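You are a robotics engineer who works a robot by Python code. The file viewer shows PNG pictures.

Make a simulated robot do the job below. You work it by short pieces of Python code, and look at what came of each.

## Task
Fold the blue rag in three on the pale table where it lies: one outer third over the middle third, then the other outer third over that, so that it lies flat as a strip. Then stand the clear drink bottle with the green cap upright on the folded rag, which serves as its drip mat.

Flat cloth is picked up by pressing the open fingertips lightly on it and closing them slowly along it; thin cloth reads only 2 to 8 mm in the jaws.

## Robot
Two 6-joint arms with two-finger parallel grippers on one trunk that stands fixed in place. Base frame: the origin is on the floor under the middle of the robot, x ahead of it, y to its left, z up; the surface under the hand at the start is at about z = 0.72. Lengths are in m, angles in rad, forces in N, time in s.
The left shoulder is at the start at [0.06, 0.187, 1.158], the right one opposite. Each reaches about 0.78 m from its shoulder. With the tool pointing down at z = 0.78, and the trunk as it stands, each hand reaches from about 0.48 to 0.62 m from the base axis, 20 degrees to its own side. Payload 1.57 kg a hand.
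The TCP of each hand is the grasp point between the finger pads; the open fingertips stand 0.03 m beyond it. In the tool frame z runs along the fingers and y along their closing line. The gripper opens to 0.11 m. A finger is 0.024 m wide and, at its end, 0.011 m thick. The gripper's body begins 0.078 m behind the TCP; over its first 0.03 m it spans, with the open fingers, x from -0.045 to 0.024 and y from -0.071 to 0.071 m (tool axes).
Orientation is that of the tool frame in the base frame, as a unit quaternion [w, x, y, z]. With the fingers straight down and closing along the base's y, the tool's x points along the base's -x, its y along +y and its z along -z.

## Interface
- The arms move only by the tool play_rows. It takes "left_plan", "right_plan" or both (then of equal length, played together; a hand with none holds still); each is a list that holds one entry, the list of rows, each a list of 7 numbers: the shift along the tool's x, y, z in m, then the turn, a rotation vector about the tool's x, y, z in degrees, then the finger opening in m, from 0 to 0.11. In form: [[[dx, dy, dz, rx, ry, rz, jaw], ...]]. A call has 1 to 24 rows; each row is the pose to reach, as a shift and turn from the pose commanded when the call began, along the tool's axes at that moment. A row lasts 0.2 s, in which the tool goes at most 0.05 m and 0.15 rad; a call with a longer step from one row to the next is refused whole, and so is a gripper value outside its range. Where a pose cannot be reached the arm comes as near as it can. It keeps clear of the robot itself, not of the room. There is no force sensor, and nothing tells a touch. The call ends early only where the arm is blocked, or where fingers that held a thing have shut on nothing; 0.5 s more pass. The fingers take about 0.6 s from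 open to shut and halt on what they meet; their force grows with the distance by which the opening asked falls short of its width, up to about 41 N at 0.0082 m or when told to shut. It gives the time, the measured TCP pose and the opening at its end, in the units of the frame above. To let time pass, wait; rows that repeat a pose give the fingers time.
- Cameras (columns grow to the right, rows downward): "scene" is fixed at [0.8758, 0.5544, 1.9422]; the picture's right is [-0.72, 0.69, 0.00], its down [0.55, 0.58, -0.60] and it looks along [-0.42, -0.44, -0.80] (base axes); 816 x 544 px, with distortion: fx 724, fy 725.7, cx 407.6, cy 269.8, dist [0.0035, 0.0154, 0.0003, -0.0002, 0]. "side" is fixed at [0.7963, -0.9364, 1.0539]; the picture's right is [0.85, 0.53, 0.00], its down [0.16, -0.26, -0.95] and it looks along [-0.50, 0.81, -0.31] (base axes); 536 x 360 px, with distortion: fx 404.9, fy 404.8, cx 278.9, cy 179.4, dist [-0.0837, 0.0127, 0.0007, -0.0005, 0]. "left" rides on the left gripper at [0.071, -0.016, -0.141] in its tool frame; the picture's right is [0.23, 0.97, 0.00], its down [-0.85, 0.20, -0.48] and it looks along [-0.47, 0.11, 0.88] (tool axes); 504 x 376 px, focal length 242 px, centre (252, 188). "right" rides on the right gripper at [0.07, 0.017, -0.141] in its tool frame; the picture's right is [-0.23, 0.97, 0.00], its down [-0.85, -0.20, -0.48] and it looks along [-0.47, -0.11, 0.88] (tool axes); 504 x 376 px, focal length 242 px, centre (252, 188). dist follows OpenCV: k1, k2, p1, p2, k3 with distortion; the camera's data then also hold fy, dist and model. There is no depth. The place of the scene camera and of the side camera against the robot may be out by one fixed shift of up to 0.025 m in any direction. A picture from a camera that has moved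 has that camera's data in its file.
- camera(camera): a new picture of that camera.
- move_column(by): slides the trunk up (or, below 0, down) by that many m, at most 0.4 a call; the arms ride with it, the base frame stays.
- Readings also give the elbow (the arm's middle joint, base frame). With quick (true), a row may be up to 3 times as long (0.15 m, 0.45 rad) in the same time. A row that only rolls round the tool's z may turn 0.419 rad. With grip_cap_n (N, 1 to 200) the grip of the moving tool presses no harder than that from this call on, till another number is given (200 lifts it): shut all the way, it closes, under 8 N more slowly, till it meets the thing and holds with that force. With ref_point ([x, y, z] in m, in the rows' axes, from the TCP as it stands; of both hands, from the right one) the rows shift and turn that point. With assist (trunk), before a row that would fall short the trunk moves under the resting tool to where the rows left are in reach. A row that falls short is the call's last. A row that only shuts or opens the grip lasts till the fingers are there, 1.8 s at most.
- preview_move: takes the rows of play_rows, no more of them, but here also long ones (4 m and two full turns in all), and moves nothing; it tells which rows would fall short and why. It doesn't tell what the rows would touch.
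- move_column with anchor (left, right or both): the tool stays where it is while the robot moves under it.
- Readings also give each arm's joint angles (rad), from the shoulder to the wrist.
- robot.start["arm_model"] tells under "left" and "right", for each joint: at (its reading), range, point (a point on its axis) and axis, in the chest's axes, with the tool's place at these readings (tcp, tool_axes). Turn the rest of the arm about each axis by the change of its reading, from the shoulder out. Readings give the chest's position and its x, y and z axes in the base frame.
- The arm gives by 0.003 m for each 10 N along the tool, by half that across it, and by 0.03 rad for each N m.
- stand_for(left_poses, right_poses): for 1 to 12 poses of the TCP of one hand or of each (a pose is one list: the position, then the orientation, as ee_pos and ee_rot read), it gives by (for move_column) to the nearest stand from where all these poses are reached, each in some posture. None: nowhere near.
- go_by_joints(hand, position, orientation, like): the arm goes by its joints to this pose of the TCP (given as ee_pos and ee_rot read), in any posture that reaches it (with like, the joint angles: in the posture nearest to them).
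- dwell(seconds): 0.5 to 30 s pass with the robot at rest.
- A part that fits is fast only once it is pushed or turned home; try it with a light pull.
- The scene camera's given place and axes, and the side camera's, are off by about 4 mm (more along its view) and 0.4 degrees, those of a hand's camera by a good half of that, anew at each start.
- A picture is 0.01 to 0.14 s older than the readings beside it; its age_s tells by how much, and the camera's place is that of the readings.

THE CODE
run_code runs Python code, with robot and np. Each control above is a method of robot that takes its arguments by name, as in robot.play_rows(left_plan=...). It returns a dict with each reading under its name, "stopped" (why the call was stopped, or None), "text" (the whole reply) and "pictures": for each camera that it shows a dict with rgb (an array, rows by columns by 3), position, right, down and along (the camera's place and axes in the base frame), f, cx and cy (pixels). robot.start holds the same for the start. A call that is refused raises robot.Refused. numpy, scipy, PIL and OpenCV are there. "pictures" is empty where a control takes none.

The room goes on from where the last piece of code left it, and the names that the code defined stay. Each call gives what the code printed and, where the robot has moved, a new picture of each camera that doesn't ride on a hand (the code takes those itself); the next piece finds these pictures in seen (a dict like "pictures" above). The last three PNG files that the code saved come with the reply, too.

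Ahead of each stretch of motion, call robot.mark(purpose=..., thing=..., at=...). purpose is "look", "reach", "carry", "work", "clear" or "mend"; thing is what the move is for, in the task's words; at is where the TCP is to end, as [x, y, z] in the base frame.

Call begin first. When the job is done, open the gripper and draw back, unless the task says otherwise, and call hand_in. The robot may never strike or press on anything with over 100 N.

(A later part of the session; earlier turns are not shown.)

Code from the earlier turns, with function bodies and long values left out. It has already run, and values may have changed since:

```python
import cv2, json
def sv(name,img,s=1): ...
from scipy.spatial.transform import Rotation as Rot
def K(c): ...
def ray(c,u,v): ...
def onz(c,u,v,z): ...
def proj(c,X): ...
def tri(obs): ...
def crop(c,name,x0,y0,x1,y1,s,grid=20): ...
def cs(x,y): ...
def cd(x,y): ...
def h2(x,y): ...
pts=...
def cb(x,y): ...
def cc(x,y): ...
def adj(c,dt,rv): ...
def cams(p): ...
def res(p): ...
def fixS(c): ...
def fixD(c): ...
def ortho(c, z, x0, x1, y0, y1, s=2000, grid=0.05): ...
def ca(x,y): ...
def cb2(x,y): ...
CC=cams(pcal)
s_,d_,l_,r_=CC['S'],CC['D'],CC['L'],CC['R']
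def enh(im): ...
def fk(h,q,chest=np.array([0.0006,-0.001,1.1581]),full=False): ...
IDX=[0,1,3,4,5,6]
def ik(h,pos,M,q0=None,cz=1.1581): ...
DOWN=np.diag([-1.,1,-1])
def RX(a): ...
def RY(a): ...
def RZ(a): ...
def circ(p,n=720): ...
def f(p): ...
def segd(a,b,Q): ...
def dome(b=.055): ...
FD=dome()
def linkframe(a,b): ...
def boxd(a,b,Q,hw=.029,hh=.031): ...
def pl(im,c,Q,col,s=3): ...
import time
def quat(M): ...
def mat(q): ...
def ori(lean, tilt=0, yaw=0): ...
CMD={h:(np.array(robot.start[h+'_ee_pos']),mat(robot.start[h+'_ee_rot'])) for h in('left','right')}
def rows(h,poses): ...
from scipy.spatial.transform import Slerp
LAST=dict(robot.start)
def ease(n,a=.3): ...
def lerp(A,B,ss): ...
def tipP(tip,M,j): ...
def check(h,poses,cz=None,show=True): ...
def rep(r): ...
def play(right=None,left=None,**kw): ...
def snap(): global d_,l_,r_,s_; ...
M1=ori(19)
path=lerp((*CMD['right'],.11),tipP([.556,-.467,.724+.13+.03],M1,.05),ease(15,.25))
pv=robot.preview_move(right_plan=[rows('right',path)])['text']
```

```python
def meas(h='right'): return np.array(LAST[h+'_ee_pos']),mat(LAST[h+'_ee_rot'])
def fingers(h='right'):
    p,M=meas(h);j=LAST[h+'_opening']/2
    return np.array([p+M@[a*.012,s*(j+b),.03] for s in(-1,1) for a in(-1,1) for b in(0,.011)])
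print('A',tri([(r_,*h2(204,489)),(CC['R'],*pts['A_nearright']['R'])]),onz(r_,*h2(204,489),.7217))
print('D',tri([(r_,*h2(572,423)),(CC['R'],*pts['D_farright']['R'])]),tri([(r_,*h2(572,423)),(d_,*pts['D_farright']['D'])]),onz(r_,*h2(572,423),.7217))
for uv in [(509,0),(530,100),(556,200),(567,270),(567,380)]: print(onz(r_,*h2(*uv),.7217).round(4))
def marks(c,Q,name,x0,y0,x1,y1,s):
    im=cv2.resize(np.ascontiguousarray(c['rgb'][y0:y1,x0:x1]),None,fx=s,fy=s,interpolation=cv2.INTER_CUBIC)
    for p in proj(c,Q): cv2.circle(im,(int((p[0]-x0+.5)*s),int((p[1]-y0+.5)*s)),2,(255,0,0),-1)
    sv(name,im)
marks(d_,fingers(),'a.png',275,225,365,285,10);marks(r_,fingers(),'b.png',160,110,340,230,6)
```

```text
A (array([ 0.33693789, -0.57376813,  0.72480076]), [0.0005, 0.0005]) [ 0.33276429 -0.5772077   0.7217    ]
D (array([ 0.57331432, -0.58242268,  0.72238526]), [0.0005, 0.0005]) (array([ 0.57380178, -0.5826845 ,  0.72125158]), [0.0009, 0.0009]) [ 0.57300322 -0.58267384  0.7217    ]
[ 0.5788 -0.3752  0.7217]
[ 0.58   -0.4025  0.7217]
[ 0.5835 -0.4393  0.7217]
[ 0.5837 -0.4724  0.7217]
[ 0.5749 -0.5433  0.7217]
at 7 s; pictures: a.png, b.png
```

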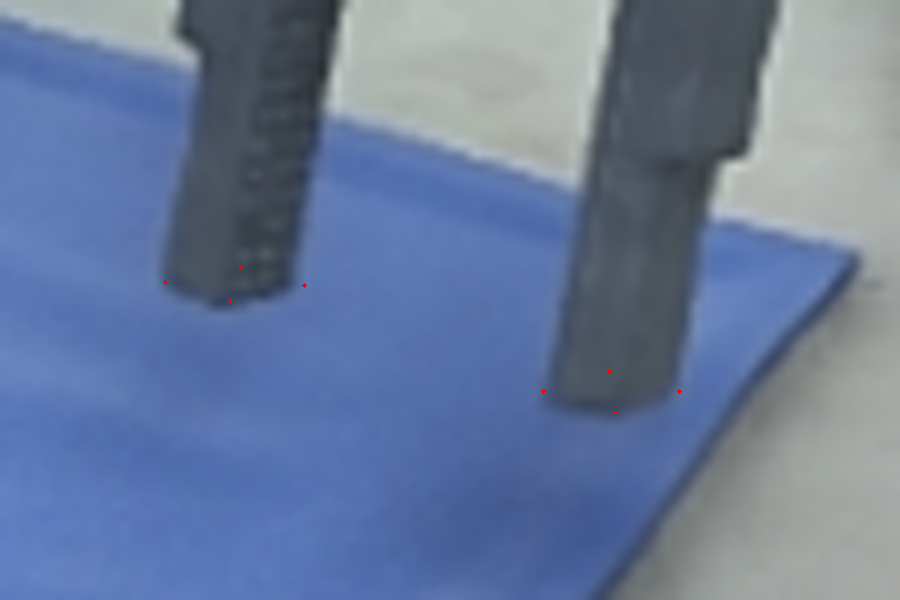

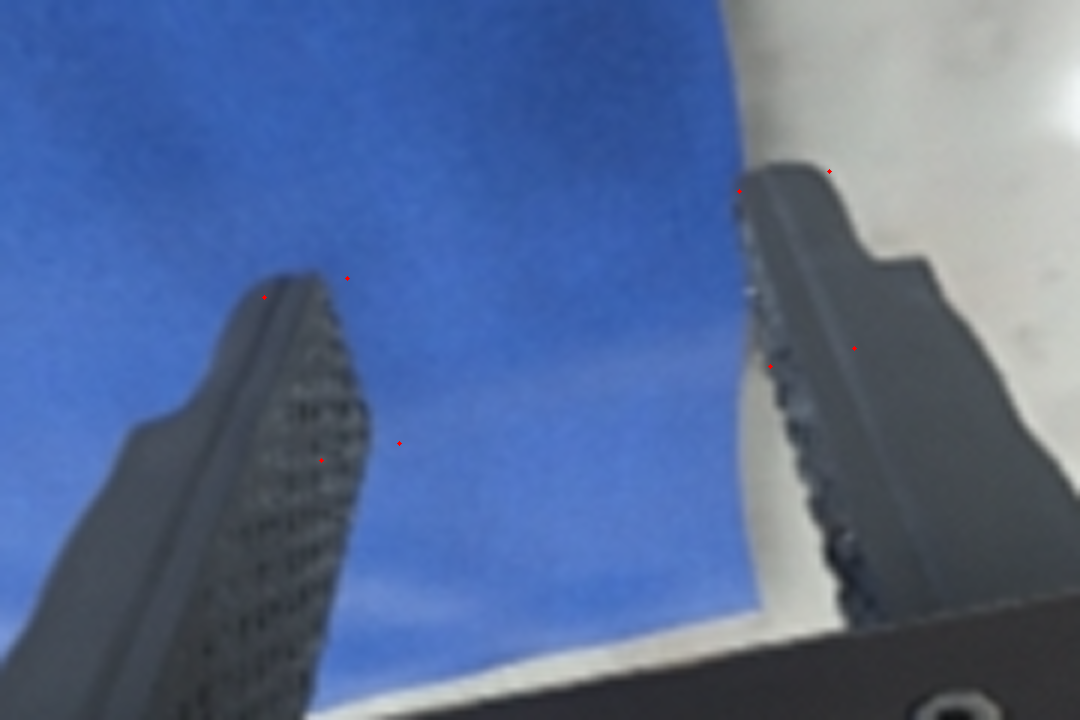

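```python
CMD['right']=(meas()[0],CMD['right'][1]);CMD['left']=(meas('left')[0],CMD['left'][1])
G=(np.array([.559,-.4575,.7508]),M1,.042)
path=lerp((*CMD['right'],.05),G,[.2,.5,.78,.94,1.])
path=[(p,M,.042) for p,M,j in path]
r=play(right=path)
snap();sv('r.png',r_['rgb'],2);marks(d_,fingers(),'a.png',255,225,385,325,8)
```

```text
t 8.3 stopped None chest [0.0008, -0.0003, 1.0259]
left [0.402, -0.0612, 0.9651] err [-0.8  0.5  0.2] rot [0. 0. 0.] jaw 0.1101 [-0.628, 0.531, 0.0, 1.367, 0.0, 1.246, 0.628]
right [0.5587, -0.4584, 0.7553] err [-0.3 -0.9  4.5] rot [-0.12  0.04 -0.25] jaw 0.0421 [0.363, 1.393, 0.0, 0.55, -0.351, 1.101, 1.354]
at 8 s; pictures: scene, side, r.png, a.png
```

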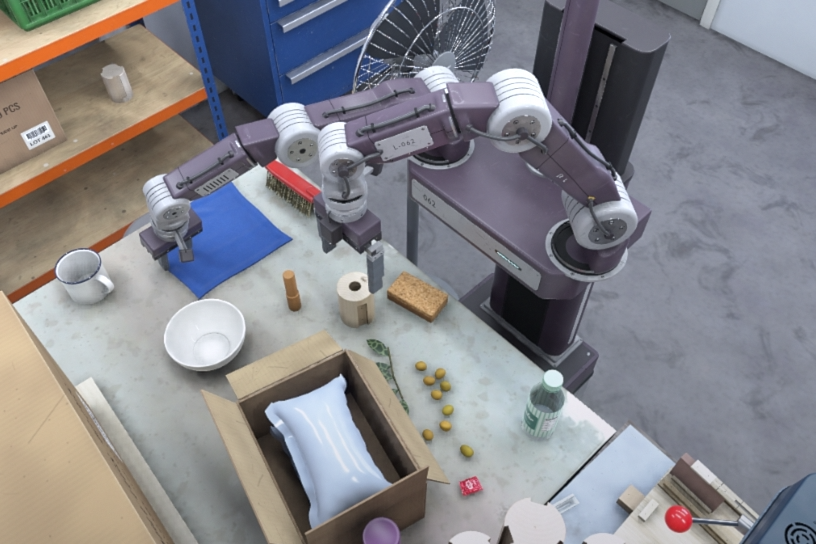

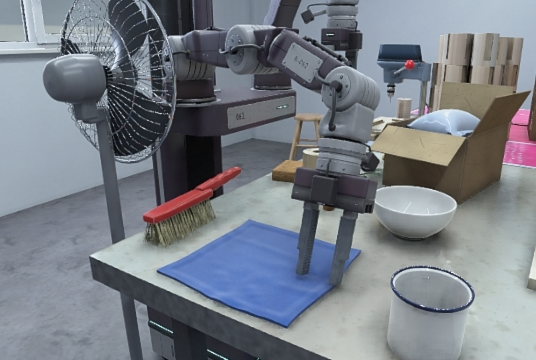

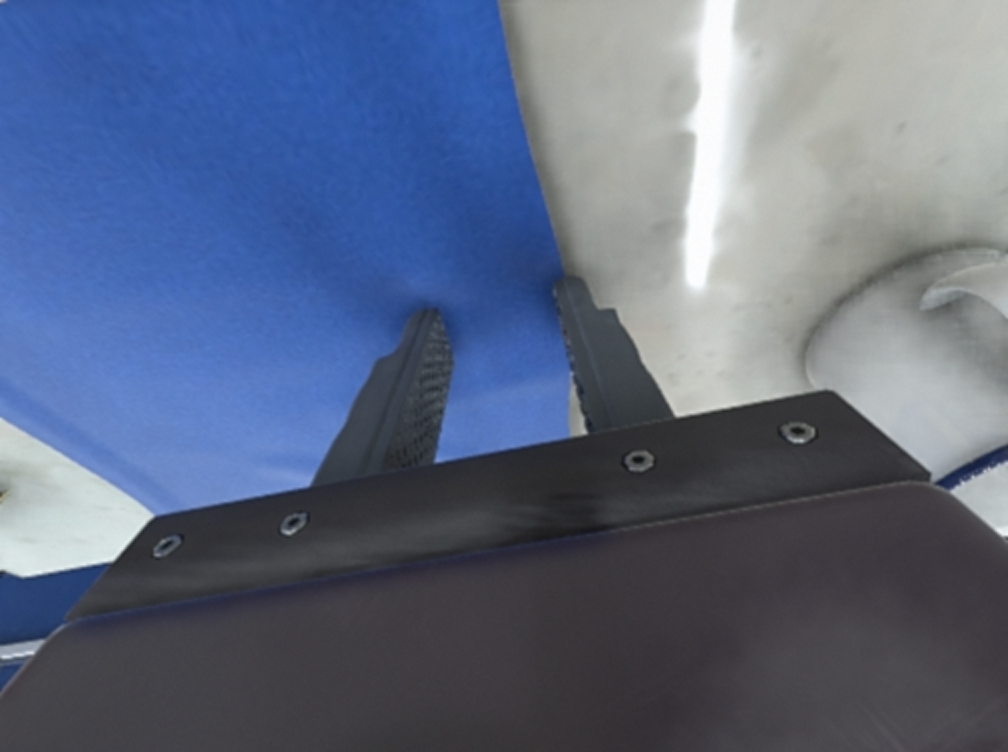

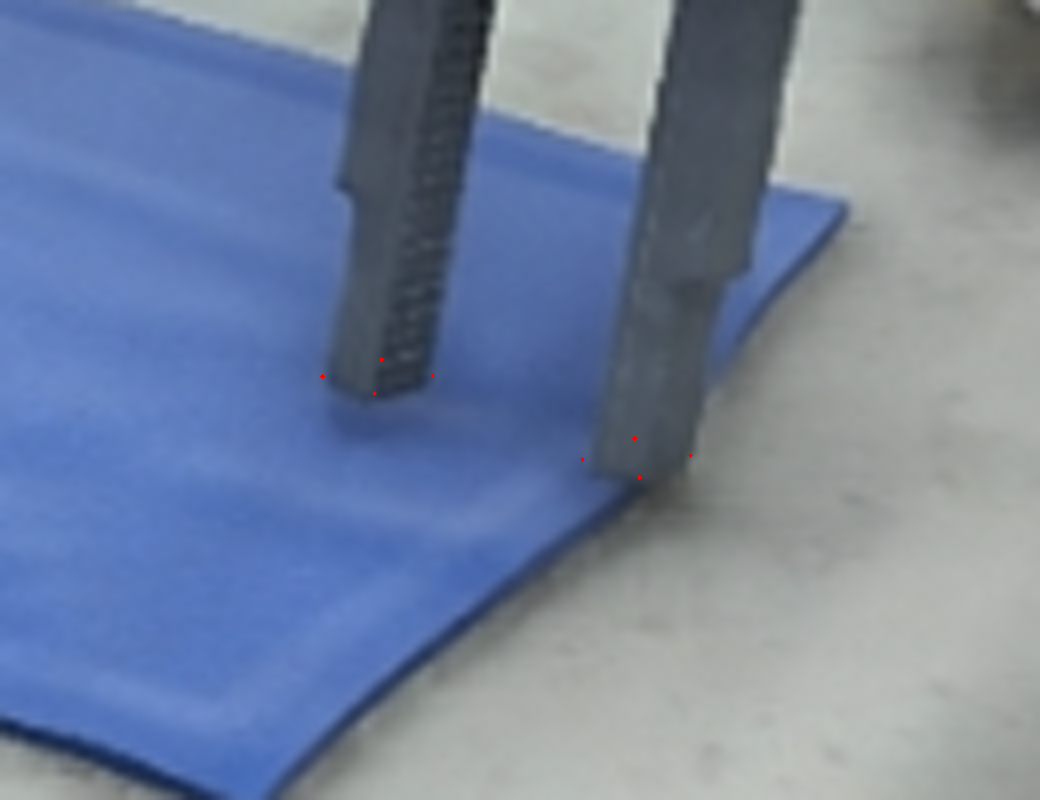

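```python
robot.mark(purpose='reach',thing='far edge of the blue rag',at=[.540,-.4575,.753])
path=[]
for i in range(1,11):
    j=.042*(1-i/10)
    path.append((np.array([.538+max(j,.004)/2,-.4575,.7523]),M1,j))
r=play(right=path)
def look(z=.7225):
    snap();sv('r.png',r_['rgb'],2);crop(d_,'a.png',140,190,390,340,5);sv('b.png',ortho(s_,z,0.29,0.63,-0.65,-0.29,2200))
look()
```

```text
t 10.9 stopped None chest [0.0013, -0.0004, 1.0258]
left [0.4024, -0.0613, 0.9649] err [-0.4  0.4  0. ] rot [0. 0. 0.] jaw 0.1101 [-0.628, 0.531, 0.0, 1.367, 0.0, 1.246, 0.628]
right [0.5413, -0.4575, 0.756] err [1.3 0.  3.7] rot [ 0.12 -0.17 -0.05] jaw 0.0068 [0.379, 1.255, 0.0, 0.848, -0.379, 0.944, 1.403]
at 11 s; pictures: scene, side, r.png, a.png, b.png
```

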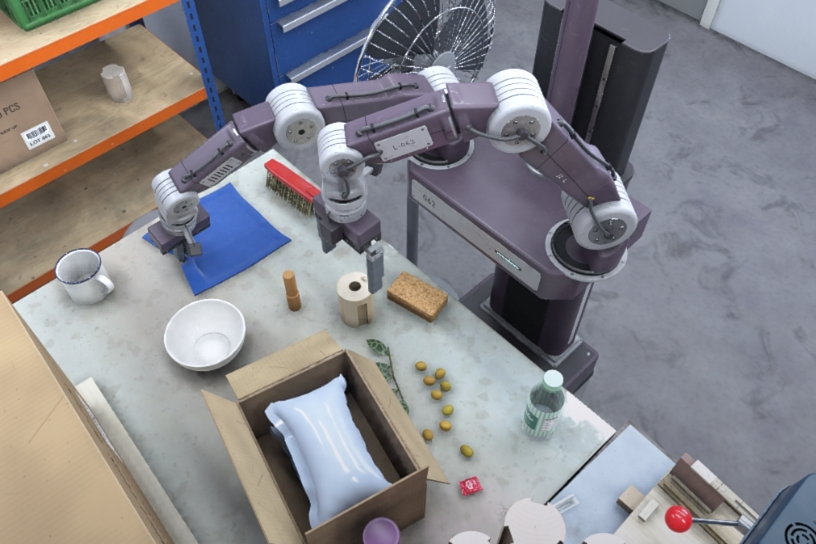

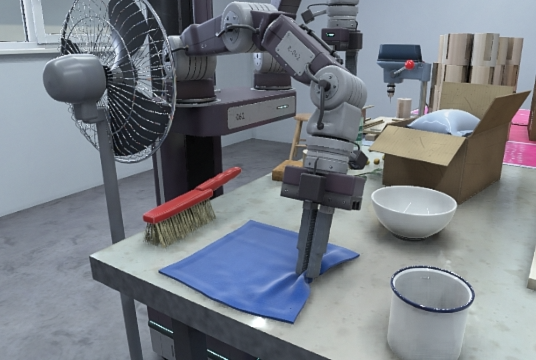

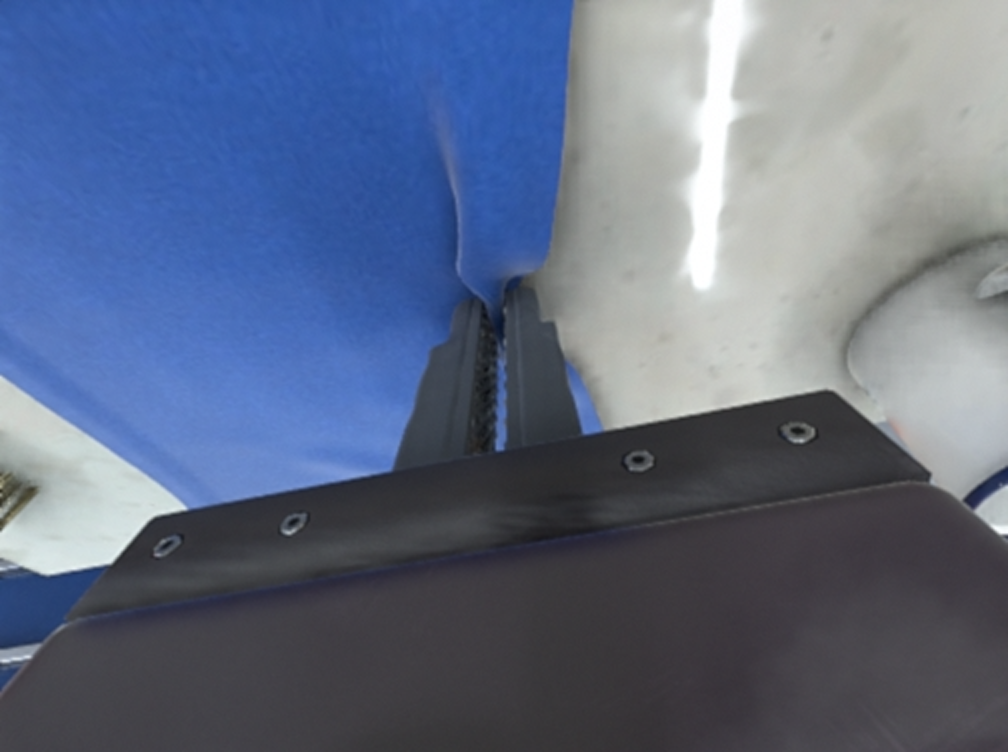

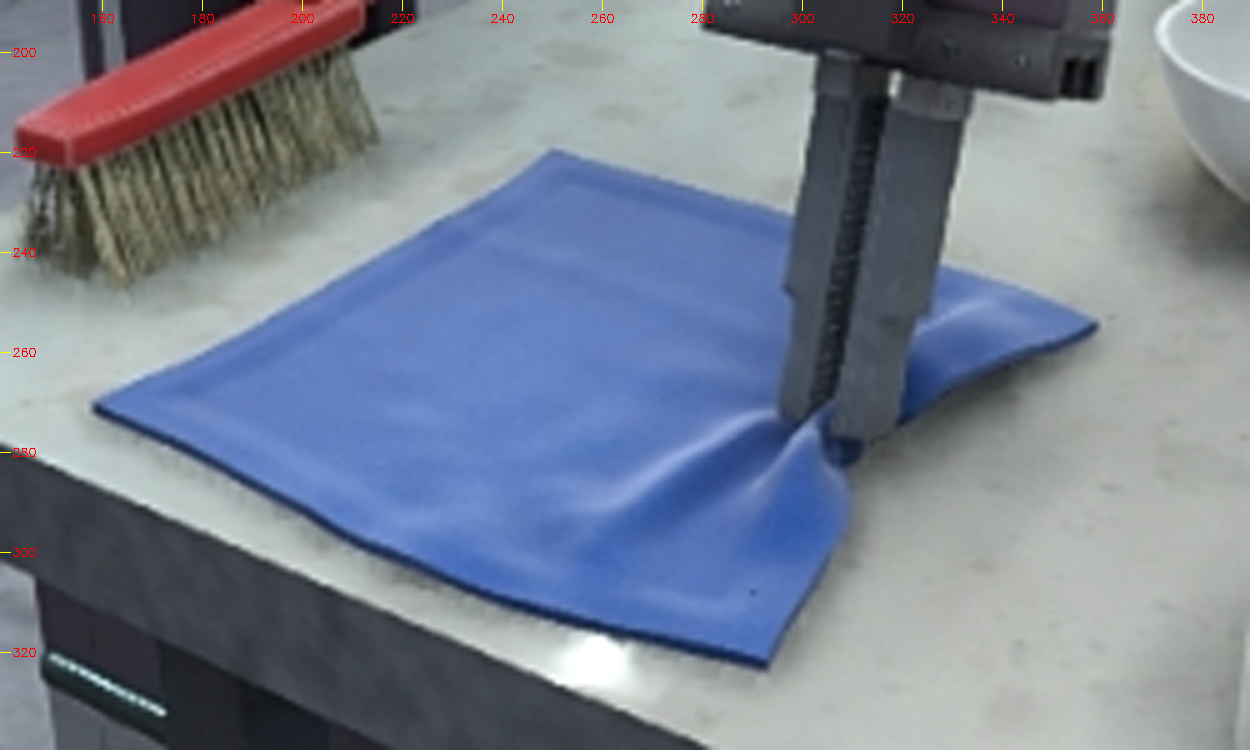

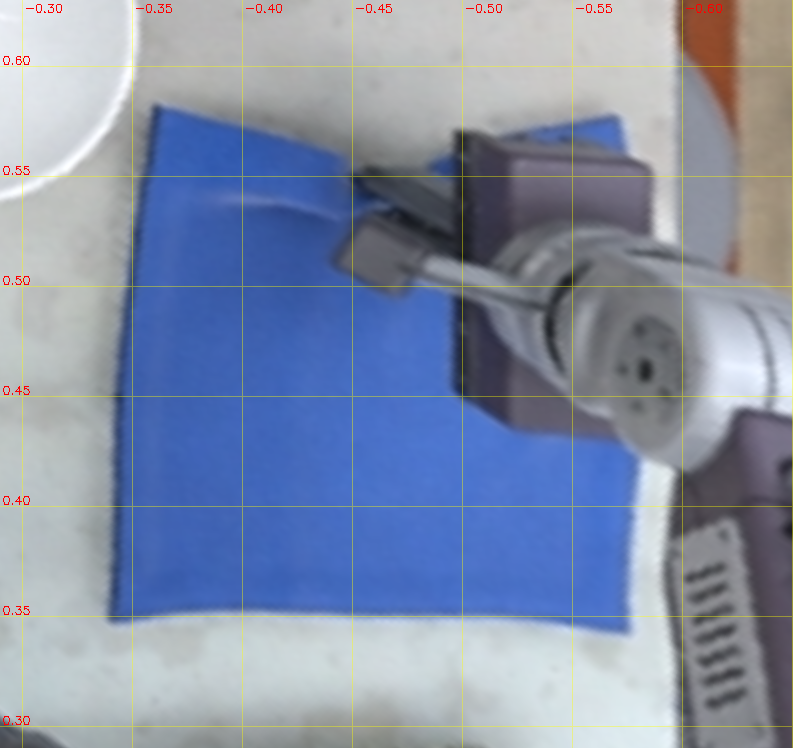

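```python
PIN=dict(s=s_,d=d_,r=r_)
SH=np.array([0.060,-0.1868])
def inplane(tip,t):
    az=np.arctan2(SH[1]-tip[1],tip[0]-SH[0]);return np.degrees(np.arctan(np.tan(az)*np.sin(np.radians(t))))
path=[]
for s in ease(11,.25):
    a=s*np.radians(80)
    tip=np.array([.540-.0605*(1-np.cos(a)),-.4673,.724+.063*np.sin(a)]);t=35*s
    w=min(1,t/17);l=(1-w)*19+w*inplane(tip,max(t,17))
    path.append(tipP(tip,ori(l,t),0))
check('right',path)
pv=robot.preview_move(right_plan=[rows('right',path)])['text'];print(pv)
if 'every row' in pv:
    robot.mark(purpose='work',thing='fold the far third of the blue rag over the middle',at=[.46,-.457,.76])
    r=play(right=path);look()
```

```text
[ 0.54  -0.467  0.726] 0 [ 0.39  1.25  0.86 -0.37  0.93  1.39] err 0.0000 fan 0.048 step 0.002 0.016
[ 0.54  -0.467  0.732] 0 [ 0.4   1.19  0.95 -0.34  0.85  1.38] err 0.0000 fan 0.047 step 0.006 0.046
[ 0.538 -0.467  0.741] 0 [ 0.44  1.11  1.1  -0.28  0.74  1.34] err 0.0000 fan 0.044 step 0.010 0.076
[ 0.534 -0.467  0.751] 0 [ 0.48  1.03  1.24 -0.2   0.61  1.26] err 0.0000 fan 0.040 step 0.012 0.084
[ 0.529 -0.467  0.76 ] 0 [ 0.52  0.95  1.36 -0.07  0.5   1.13] err 0.0000 fan 0.036 step 0.012 0.083
[ 0.522 -0.467  0.768] 0 [0.54 0.88 1.52 0.   0.35 1.06] err 0.0000 fan 0.035 step 0.011 0.075
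[ 0.515 -0.467  0.775] 0 [0.55 0.82 1.68 0.   0.17 1.07] err 0.0000 fan 0.035 step 0.011 0.086
[ 0.506 -0.467  0.781] 0 [ 0.56  0.77  1.83  0.01 -0.02  1.08] err 0.0000 fan 0.035 step 0.011 0.086
[ 0.497 -0.467  0.784] 0 [ 0.57  0.74  1.95  0.   -0.18  1.09] err 0.0000 fan 0.035 step 0.010 0.077
[ 0.492 -0.467  0.786] 0 [ 0.57  0.73  2.01  0.   -0.29  1.1 ] err 0.0000 fan 0.035 step 0.006 0.047
[ 0.49  -0.467  0.786] 0 [ 0.58  0.73  2.04  0.   -0.32  1.11] err 0.0000 fan 0.035 step 0.002 0.016
every row is in reach
t 13.6 stopped None chest [0.0012, -0.0017, 1.0269]
left [0.4036, -0.0614, 0.9634] err [ 0.8  0.3 -1.5] rot [0. 0. 0.] jaw 0.1101 [-0.628, 0.531, 0.0, 1.367, 0.0, 1.246, 0.628]
right [0.4736, -0.4564, 0.8093] err [-0.3  0.4  0.2] rot [-0.16  0.05  0.  ] jaw 0.004 [0.572, 0.724, 0.0, 2.049, 0.024, -0.332, 1.087]
at 14 s; pictures: scene, side, r.png, a.png, b.png
```

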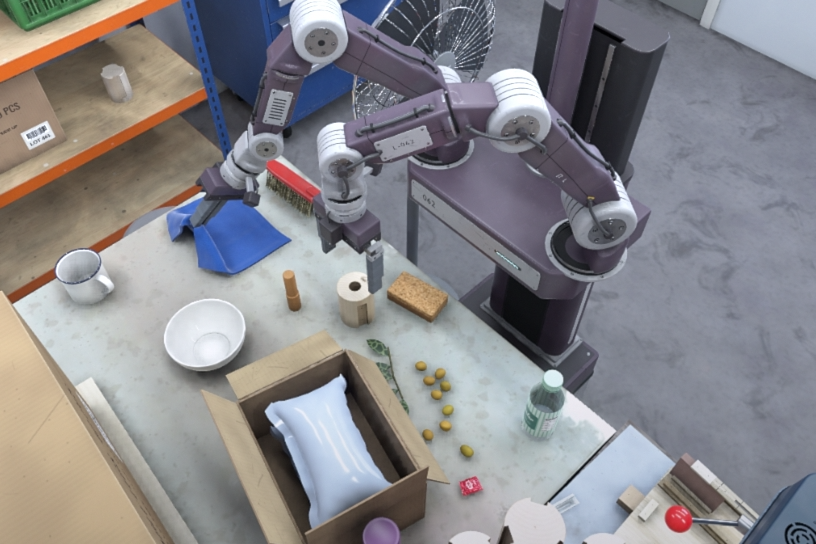

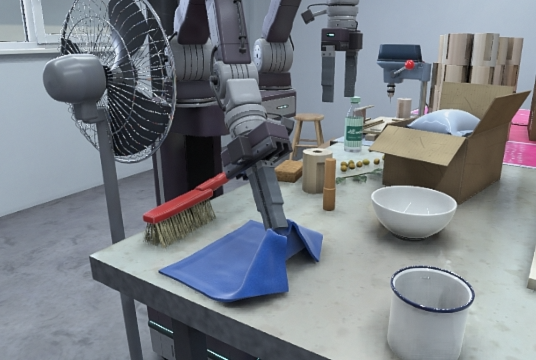

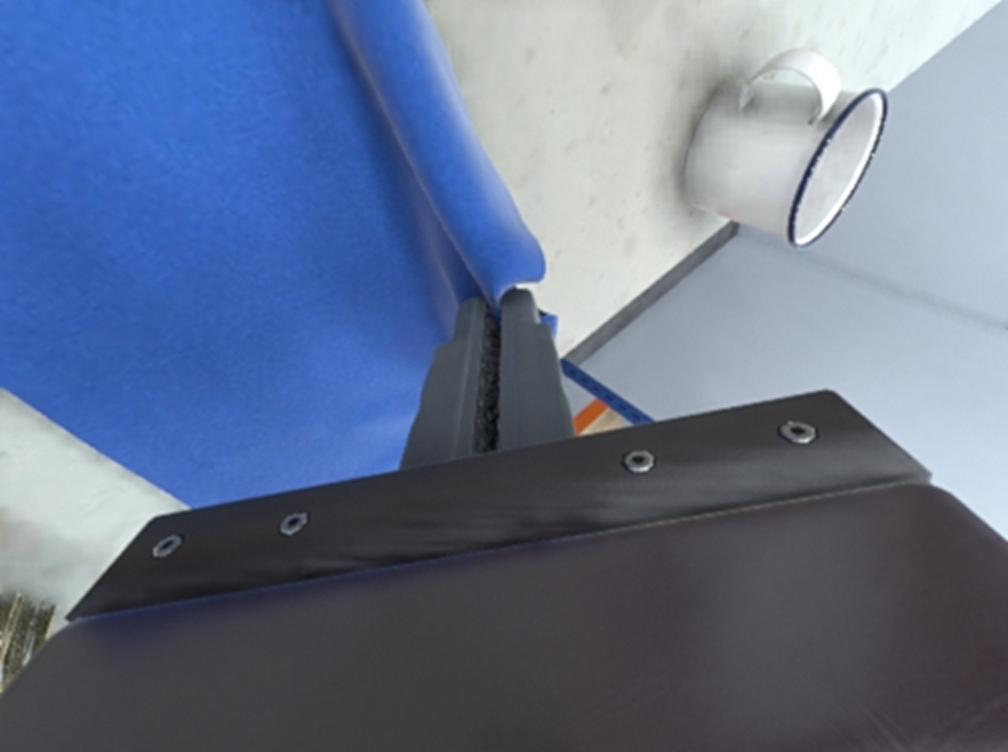

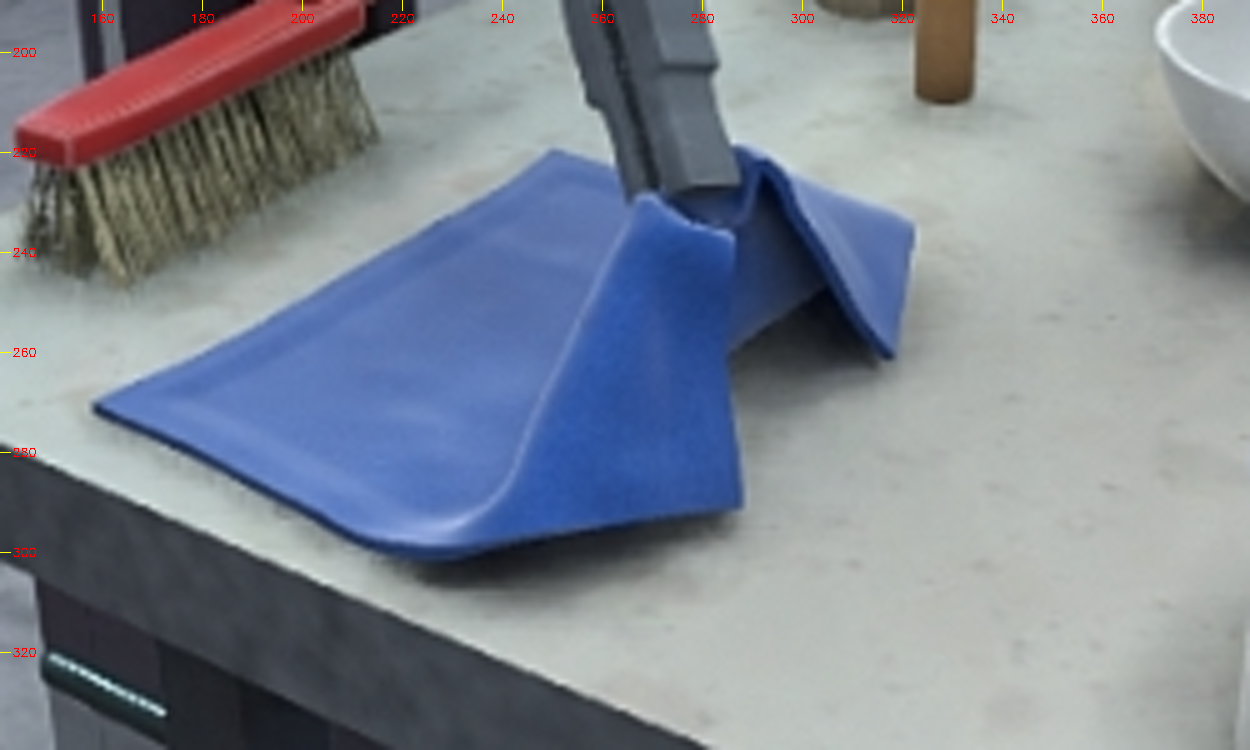

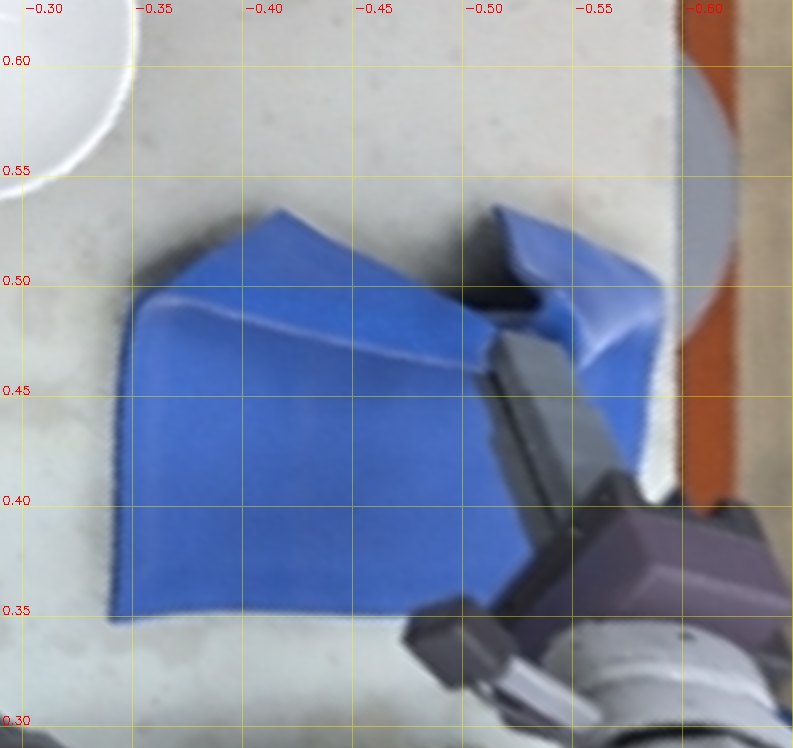

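```python
LIFT=dict(s=s_,d=d_,r=r_,l=l_)
def o2s(px,py,z=.7225): return proj(s_,np.array([.63-py/2200,-.29-px/2200,z]))[0]
def a2d(px,py): return (140+px/5-.5,190+py/5-.5)
for n,o,a in [('C',(280,208),(891,358)),('D',(495,205),(742,508)),('B',(109,622),(553,150)),('Lbend',(140,305),(914,228)),('Rbend',(662,285),(470,535))]:
    print(n,tri([(s_,*o2s(*o)),(d_,*a2d(*a))]))
import os,shutil,importlib.util
print(os.cpu_count(),[importlib.util.find_spec(m) is not None for m in('numba',)],shutil.which('gcc'),shutil.which('cc'))
sv('l.png',l_['rgb'],2);crop(s_,'b.png',150,180,310,300,7);crop(d_,'a.png',200,205,335,315,9)
```

```text
C (array([ 0.53449568, -0.41867365,  0.72103715]), [0.0006, 0.0006])
D (array([ 0.53655242, -0.51594341,  0.72134897]), [0.0, 0.0])
B (array([ 0.34590927, -0.34110975,  0.72090695]), [0.0007, 0.0007])
Lbend (array([ 0.49968142, -0.3444496 ,  0.73076465]), [0.0056, 0.0056])
Rbend (array([ 0.49903813, -0.58315087,  0.73457483]), [0.0052, 0.0052])
2 [False] None None
at 14 s; pictures: l.png, b.png, a.png
```

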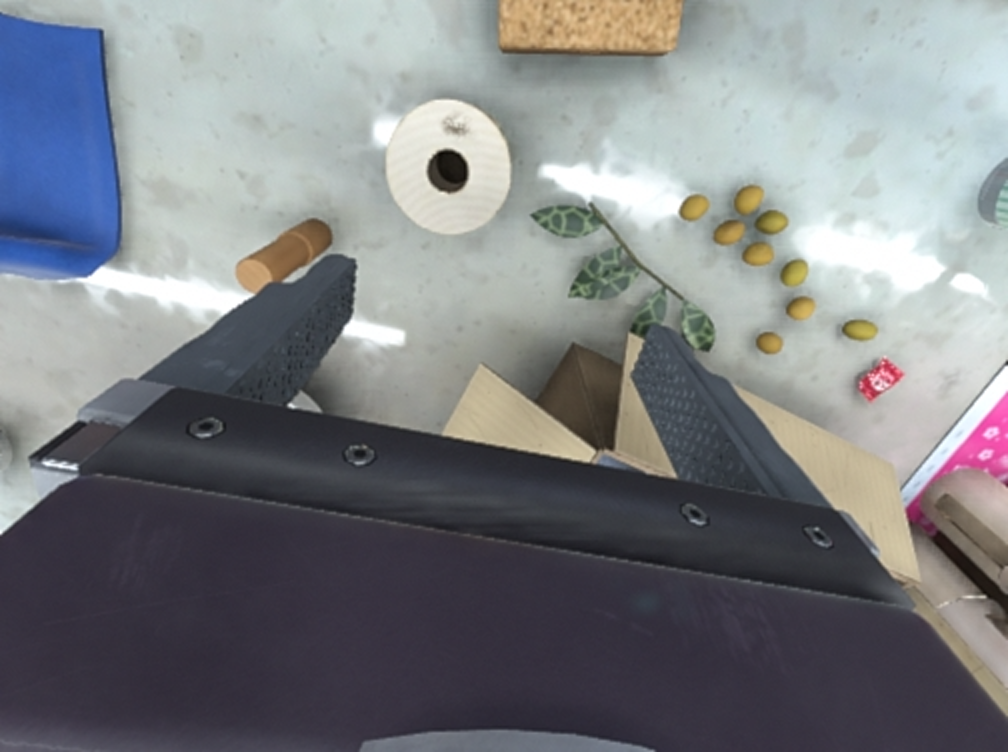

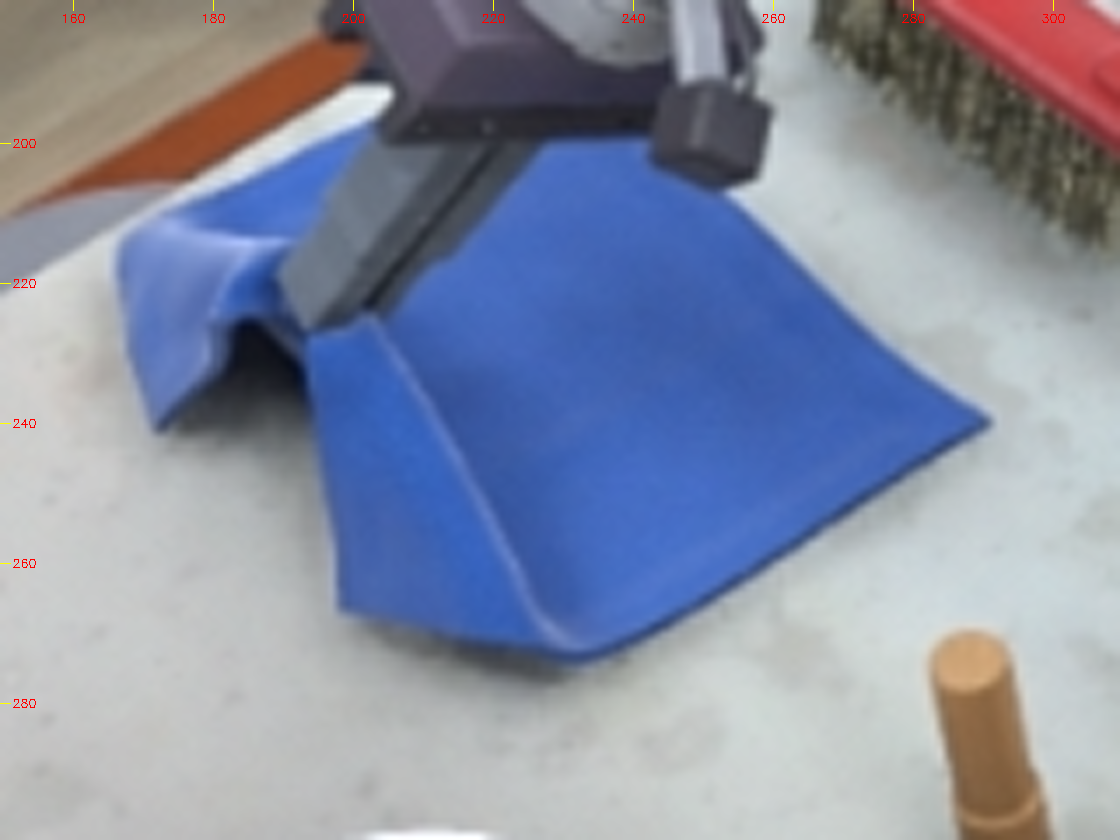

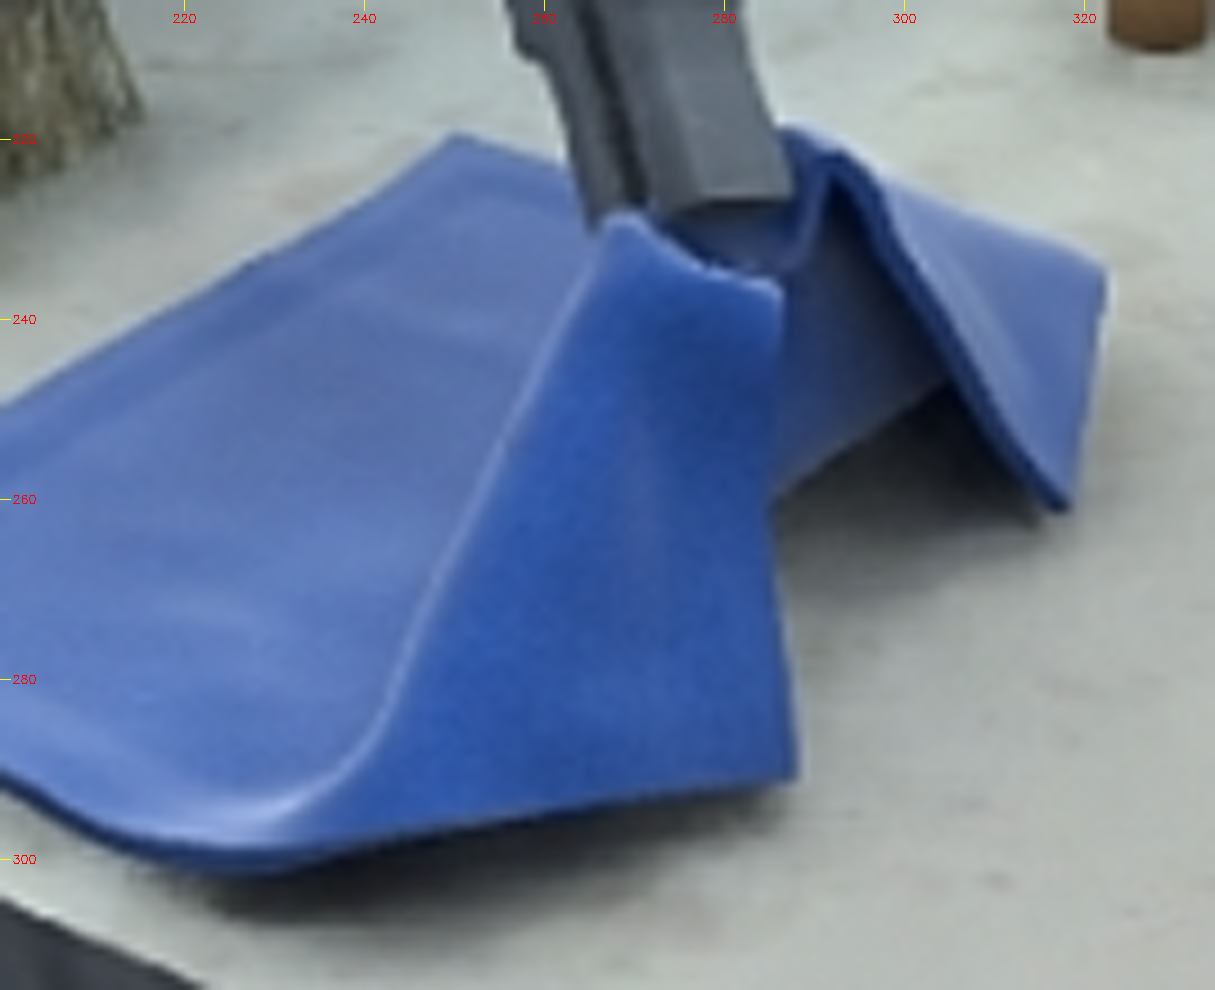

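```python
src='''
import numpy as np, copy, scipy.sparse as sp
from scipy.spatial import cKDTree
from scipy.spatial.transform import Rotation as Rot, Slerp
Z0=0.7200
def dot(a,b): return np.einsum('ij,ij->i',a,b)
def cross(a,b): return a[:,[1,2,0]]*b[:,[2,0,1]]-a[:,[2,0,1]]*b[:,[1,2,0]]
class Cloth:
    def __init__(s,corners,N=17,Lb=.014,Lm=10.,Ls=1.,mu=.6,mus=.6,damp=6.,th=.004):
        s.N=N;A,B,C,D=map(np.array,corners)  # u: near->far, v: right->left
        u,v=np.meshgrid(np.linspace(0,1,N),np.linspace(0,1,N),indexing='ij');u=u.ravel()[:,None];v=v.ravel()[:,None]
        s.uv=np.hstack([u,v]);xy=A*(1-u)*(1-v)+B*(1-u)*v+C*u*v+D*u*(1-v)
        s.x=np.c_[xy,np.full(N*N,Z0)];s.v=np.zeros_like(s.x);h=s.h=.236/(N-1);I=np.arange(N*N).reshape(N,N);g=9.81
        w=np.ones(N);w[[0,-1]]=.7;s.m=(np.outer(w,w).ravel()*h*h)[:,None]
        def op(cols,co):
            cols=np.stack([c.ravel() for c in cols],1);n=len(cols)
            return sp.csr_matrix((np.tile(co,n),(np.repeat(np.arange(n),len(co)),cols.ravel())),shape=(n,N*N),dtype=float)
        E=[op([I[1:],I[:-1]],[1,-1]),op([I[:,1:],I[:,:-1]],[1,-1]),op([I[1:,1:],I[:-1,:-1]],[1,-1]),op([I[1:,:-1],I[:-1,1:]],[1,-1])]
        s.k=np.concatenate([np.full(e.shape[0],k*g) for e,k in zip(E,[Lm,Lm,Ls,Ls])]);s.E=sp.vstack(E).tocsr();s.ET=s.E.T.tocsr()
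        s.l0=np.linalg.norm(s.E@s.x,axis=1)
        a=op([I[2:],I[1:-1],I[:-2]],[1,-2,1]);b=op([I[:,2:],I[:,1:-1],I[:,:-2]],[1,-2,1]);c=op([I[1:,1:],I[:-1,:-1],I[1:,:-1],I[:-1,1:]],[1,1,-1,-1])
        s.K=((a.T@a+b.T@b+2*c.T@c)*(Lb**3*g/h**2)).tocsr()
        s.T=np.vstack([np.stack([I[:-1,:-1].ravel(),I[1:,:-1].ravel(),I[1:,1:].ravel()],1),np.stack([I[:-1,:-1].ravel(),I[1:,1:].ravel(),I[:-1,1:].ravel()],1)])
        s.tuv=s.uv[s.T].mean(1)
        om=np.sqrt((4*(Lm+Ls)*g+64*Lb**3*g/h**2)/h**2/.65);s.dt=min(1.45/om,6e-4)
        s.kp=.22*h*h/s.dt**2;s.mu=mu;s.mus=mus;s.damp=damp;s.th=th;s.hands={};s.pv=None;s.side={};s.n=0
        s.x[:,2]+=np.random.RandomState(0).rand(N*N)*3e-4
    def W(s,uvs):
        W=np.zeros((len(uvs),s.N**2))
        for r,(u,v) in enumerate(np.clip(uvs,0,1-1e-9)*(s.N-1)):
            i,j=int(u),int(v);a,b=u-i,v-j
            W[r,[i*s.N+j,(i+1)*s.N+j,i*s.N+j+1,(i+1)*s.N+j+1]]=[(1-a)*(1-b),a*(1-b),(1-a)*b,a*b]
        return W
    def at(s,u,v): return (s.W([(u,v)])@s.x)[0]
    def detect(s):
        x=s.x;P=x[s.T];M=cKDTree(x).sparse_distance_matrix(cKDTree(P.mean(1)),s.h*.9,output_type='ndarray')
        i,t=M['i'],M['j'];k=np.abs(s.uv[i]-s.tuv[t]).max(1)*(s.N-1)>1.5;i,t=i[k],t[k]
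        s.pv=None
        if not len(i): s.side={};return
        a=P[t,0];e1=P[t,1]-a;e2=P[t,2]-a;n=cross(e1,e2);nn=dot(n,n);r=x[i]-a
        b1=dot(cross(r,e2),n)/nn;b2=dot(cross(e1,r),n)/nn;n/=np.sqrt(nn)[:,None];d=dot(r,n);b=np.stack([1-b1-b2,b1,b2],1)
        k=(b.min(1)>-.08)&(np.abs(d)<s.th+.002)
        if not k.any(): s.side={};return
        i,t,n,d,b=i[k],t[k],n[k],d[k],b[k]
        keys=(i*10000+t).tolist();sg=np.array([s.side.get(q,g) for q,g in zip(keys,np.sign(d).tolist())]);s.side=dict(zip(keys,sg.tolist()))
        m=len(i);G=sp.csr_matrix((np.c_[np.ones(m),-b].ravel(),np.c_[i,s.T[t]].ravel(),np.arange(m+1)*4),shape=(m,len(x)))
        s.pv=(G,G.T,n*sg[:,None])
    def step(s,W=None,tg=None,boxes=()):
        x,v,dt=s.x,s.v,s.dt
        d=s.E@(x+v*dt*.15);l=np.sqrt(dot(d,d))
        f=-(s.ET@(d*(s.k*(1-s.l0/l))[:,None]))-s.K@(x+v*dt)
        if W is not None: f+=W.T@(tg-W@(x+v*dt*.5))*s.kp
        if s.n%8==0: s.detect()
        s.n+=1
        if s.pv is not None:
            G,GT,n=s.pv;rv=G@v;vn=dot(rv,n);pen=s.th-dot(G@x,n)
            fn=np.maximum(pen-vn*dt,0)*(pen>0)*s.kp*.12;vt=rv-n*vn[:,None]
            c=np.minimum(s.mus*fn/(np.sqrt(dot(vt,vt))+1e-9),.03*s.h**2/dt)
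            f+=GT@(n*fn[:,None]-vt*c[:,None])
        v+=f*(dt/s.m);v[:,2]-=9.81*dt;v*=1-s.damp*dt
        for c,M,hs,vb in boxes:
            q=(x-c)@M;e=np.maximum(np.abs(q)-hs,0)*np.sign(q);dd=np.sqrt(dot(e,e));k=np.nonzero((dd<.0075)&(dd>1e-6))[0]
            if len(k):
                n=(e[k]/dd[k,None])@M.T;rv=v[k]-vb;vn=dot(rv,n);J=np.maximum((.0075-dd[k])*.05/dt-vn,0);vt=rv-n*vn[:,None]
                v[k]+=n*J[:,None]-vt*np.minimum(1,J/(np.sqrt(dot(vt,vt))+1e-9))[:,None]
        J=np.maximum((Z0-x[:,2])/dt-v[:,2],0);v[:,2]+=J
        v[:,:2]*=np.maximum(0,1-s.mu*J/(np.hypot(v[:,0],v[:,1])+1e-12))[:,None]
        x+=v*dt
    def settle(s,T):
        for _ in range(int(T/s.dt)): s.step()
    def pins(s):
        if not s.hands: return None,None
        return np.vstack([h['W'] for h in s.hands.values()]),np.vstack([h['tip']+h['loc']@h['M'].T for h in s.hands.values()])
    def pinch(s,uvo,uvi,M,name='r',T=.8,keep=1.):
        uvo,uvi=np.array(uvo,float),np.array(uvi,float);dv=uvo-uvi;L=np.linalg.norm(dv)*.236;pp=np.array([-dv[1],dv[0]])/np.linalg.norm(dv)*.007/.236
        W=s.W([q+a*pp for q in(uvo,uvi,(uvo+uvi)/2) for a in(-1,1)]);P0=W@s.x
        po,pi=P0[:2].mean(0),P0[2:4].mean(0);e=(po-pi);e[2]=0;e/=np.linalg.norm(e);tip=pi*keep+po*(1-keep)+e*.003
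        w=np.array([-e[1],e[0],0]);w*=.007*np.sign(w@(P0[3]-P0[2]))
        P1=np.array([tip+q+a*w for q in(e*.003,-e*.003,np.array([0,0,L*.30])) for a in(-1,1)])
        W0,t0=s.pins();n=int(T/s.dt);WW=W if W0 is None else np.vstack([W0,W])
        for i in range(n):
            a=(i+1)/n;tg=P0+(P1-P0)*a;tg[4:,2]=P0[4:,2]+(P1-P0)[4:,2]*np.sqrt(1-(1-a)**2)
            s.step(WW,tg if W0 is None else np.vstack([t0,tg]))
        tip=tip+[0,0,.006]
        s.hands[name]=dict(W=W,tip=tip,M=M,loc=(P1-tip)@M)
    def move(s,T,**goal):
        W,t0=s.pins();n=int(T/s.dt);ks=8;H0={k:(s.hands[k]['tip'],s.hands[k]['M']) for k in goal}
        for q in range(1,ks+1):
            for k,(tip,M) in goal.items():
                s.hands[k]['tip']=H0[k][0]+(np.array(tip)-H0[k][0])*q/ks
                s.hands[k]['M']=Slerp([0,1],Rot.from_matrix([H0[k][1],M]))(q/ks).as_matrix()
            _,t1=s.pins();m=max(1,n//ks)
            for i in range(m): s.step(W,t0+(t1-t0)*((i+1)/m))
            t0=t1
    def sweep(s,T,tip0,tip1,M,jaw):
        n=int(T/s.dt);tip0=np.array(tip0);tip1=np.array(tip1);vb=(tip1-tip0)/T
        for i in range(n):
            t=tip0+(tip1-tip0)*(i+1)/n
            s.step(boxes=[(t+M@[0,a*(jaw/2+.0055),-.05],M,np.array([.007,.001,.045]),vb) for a in(-1,1)])
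    def release(s,name=None,T=.8):
        s.hands={};s.settle(T)
    def copy(s): return copy.deepcopy(s)
'''
open('clothm.py','w').write(src)
import sys,importlib;sys.path.insert(0,os.getcwd());import clothm;importlib.reload(clothm)
COR=[(.343,-.577),(.346,-.341),(.583,-.347),(.580,-.583)]
def vcam(pos,at,f,w,h,up=(0,0,1)):
    a=np.array(at,float)-pos;a/=np.linalg.norm(a);r=np.cross(a,up);r/=np.linalg.norm(r)
    return dict(position=np.array(pos,float),along=a,right=r,down=np.cross(a,r),f=f,cx=w/2,cy=h/2,size=(h,w))
VS=vcam(CC['D']['position'],[.47,-.465,.735],620,330,260);VT=vcam([.46,-.462,2.72],[.46,-.462,.72],1900,330,260,up=(1,0,0));VY=vcam([.46,-2.46,.95],[.46,-.46,.76],2300,330,260)
def render(c,cam,txt=''):
    im=np.full((*cam['size'],3),215,np.uint8)
    for xx in(.345,.424,.503,.582):
        p=proj(cam,np.array([[xx,-.6,.72],[xx,-.325,.72]])).astype(int);cv2.line(im,tuple(map(int,p[0])),tuple(map(int,p[1])),(150,150,150),1)
    P=c.x[c.T];uv=proj(cam,c.x);n=np.cross(P[:,1]-P[:,0],P[:,2]-P[:,0]);n/=np.linalg.norm(n,axis=1)[:,None];vv=cam['position']-P.mean(1)
    dep=np.linalg.norm(vv,axis=1)-P.mean(1)[:,2]*1.0
    for t in np.argsort(-dep):
        col=np.array([70,110,230] if n[t]@vv[t]>0 else [240,150,70])*(.45+.55*abs(n[t]@[.35,-.25,.9]))
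        q=(uv[c.T[t]]*16).astype(np.int32);cv2.fillConvexPoly(im,q,tuple(map(int,col)),cv2.LINE_AA,4);cv2.polylines(im,[q],True,tuple(map(int,col*.8)),1,cv2.LINE_AA,4)
    cv2.putText(im,txt,(3,14),0,.45,(0,0,0),1);return im
def base(**kw):
    c=clothm.Cloth(COR,**kw);c.pinch((.99,.5),(.81,.5),ori(19));a=c.copy()
    for s in(.25,.5,.75,1):
        an=s*np.radians(80);tip=np.array([.540-.0605*(1-np.cos(an)),-.465,.724+.063*np.sin(an)])
        c.move(.35,r=(tip,ori(19,35*s)))
    c.move(.4,r=(tip,ori(19,35)));return a,c
t0=time.time();ims=[]
for kw in [dict(Lb=.010,Lm=8,Ls=.3),dict(Lb=.016,Lm=8,Ls=.3),dict(Lb=.016,Lm=8,Ls=3),dict(Lb=.022,Lm=8,Ls=1)]:
    a,c=base(**kw);print(kw,'pinch C',a.at(1,1).round(3),'lift C',c.at(1,1).round(3),'D',c.at(1,0).round(3),'bend',c.at(.66,1).round(3),'B',c.at(0,1).round(3),round(time.time()-t0,1))
    ims.append(np.hstack([render(a,VS,str(kw)),render(a,VT),render(c,VS),render(c,VT)]))
sv('a.png',np.vstack(ims))
```

```text
{'Lb': 0.01, 'Lm': 8, 'Ls': 0.3} pinch C [ 0.583 -0.355  0.72 ] lift C [ 0.541 -0.42   0.72 ] D [ 0.541 -0.513  0.72 ] bend [ 0.501 -0.354  0.728] B [ 0.347 -0.341  0.72 ] 1.1
{'Lb': 0.016, 'Lm': 8, 'Ls': 0.3} pinch C [ 0.583 -0.355  0.72 ] lift C [ 0.55  -0.414  0.72 ] D [ 0.551 -0.516  0.72 ] bend [ 0.502 -0.352  0.725] B [ 0.346 -0.341  0.72 ] 2.2
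{'Lb': 0.016, 'Lm': 8, 'Ls': 3} pinch C [ 0.583 -0.354  0.72 ] lift C [ 0.535 -0.406  0.725] D [ 0.531 -0.534  0.725] bend [ 0.497 -0.347  0.736] B [ 0.346 -0.341  0.72 ] 3.2
{'Lb': 0.022, 'Lm': 8, 'Ls': 1} pinch C [ 0.584 -0.354  0.72 ] lift C [ 0.553 -0.403  0.733] D [ 0.554 -0.53   0.735] bend [ 0.5   -0.349  0.733] B [ 0.346 -0.341  0.72 ] 4.2
at 14 s; pictures: a.png
```

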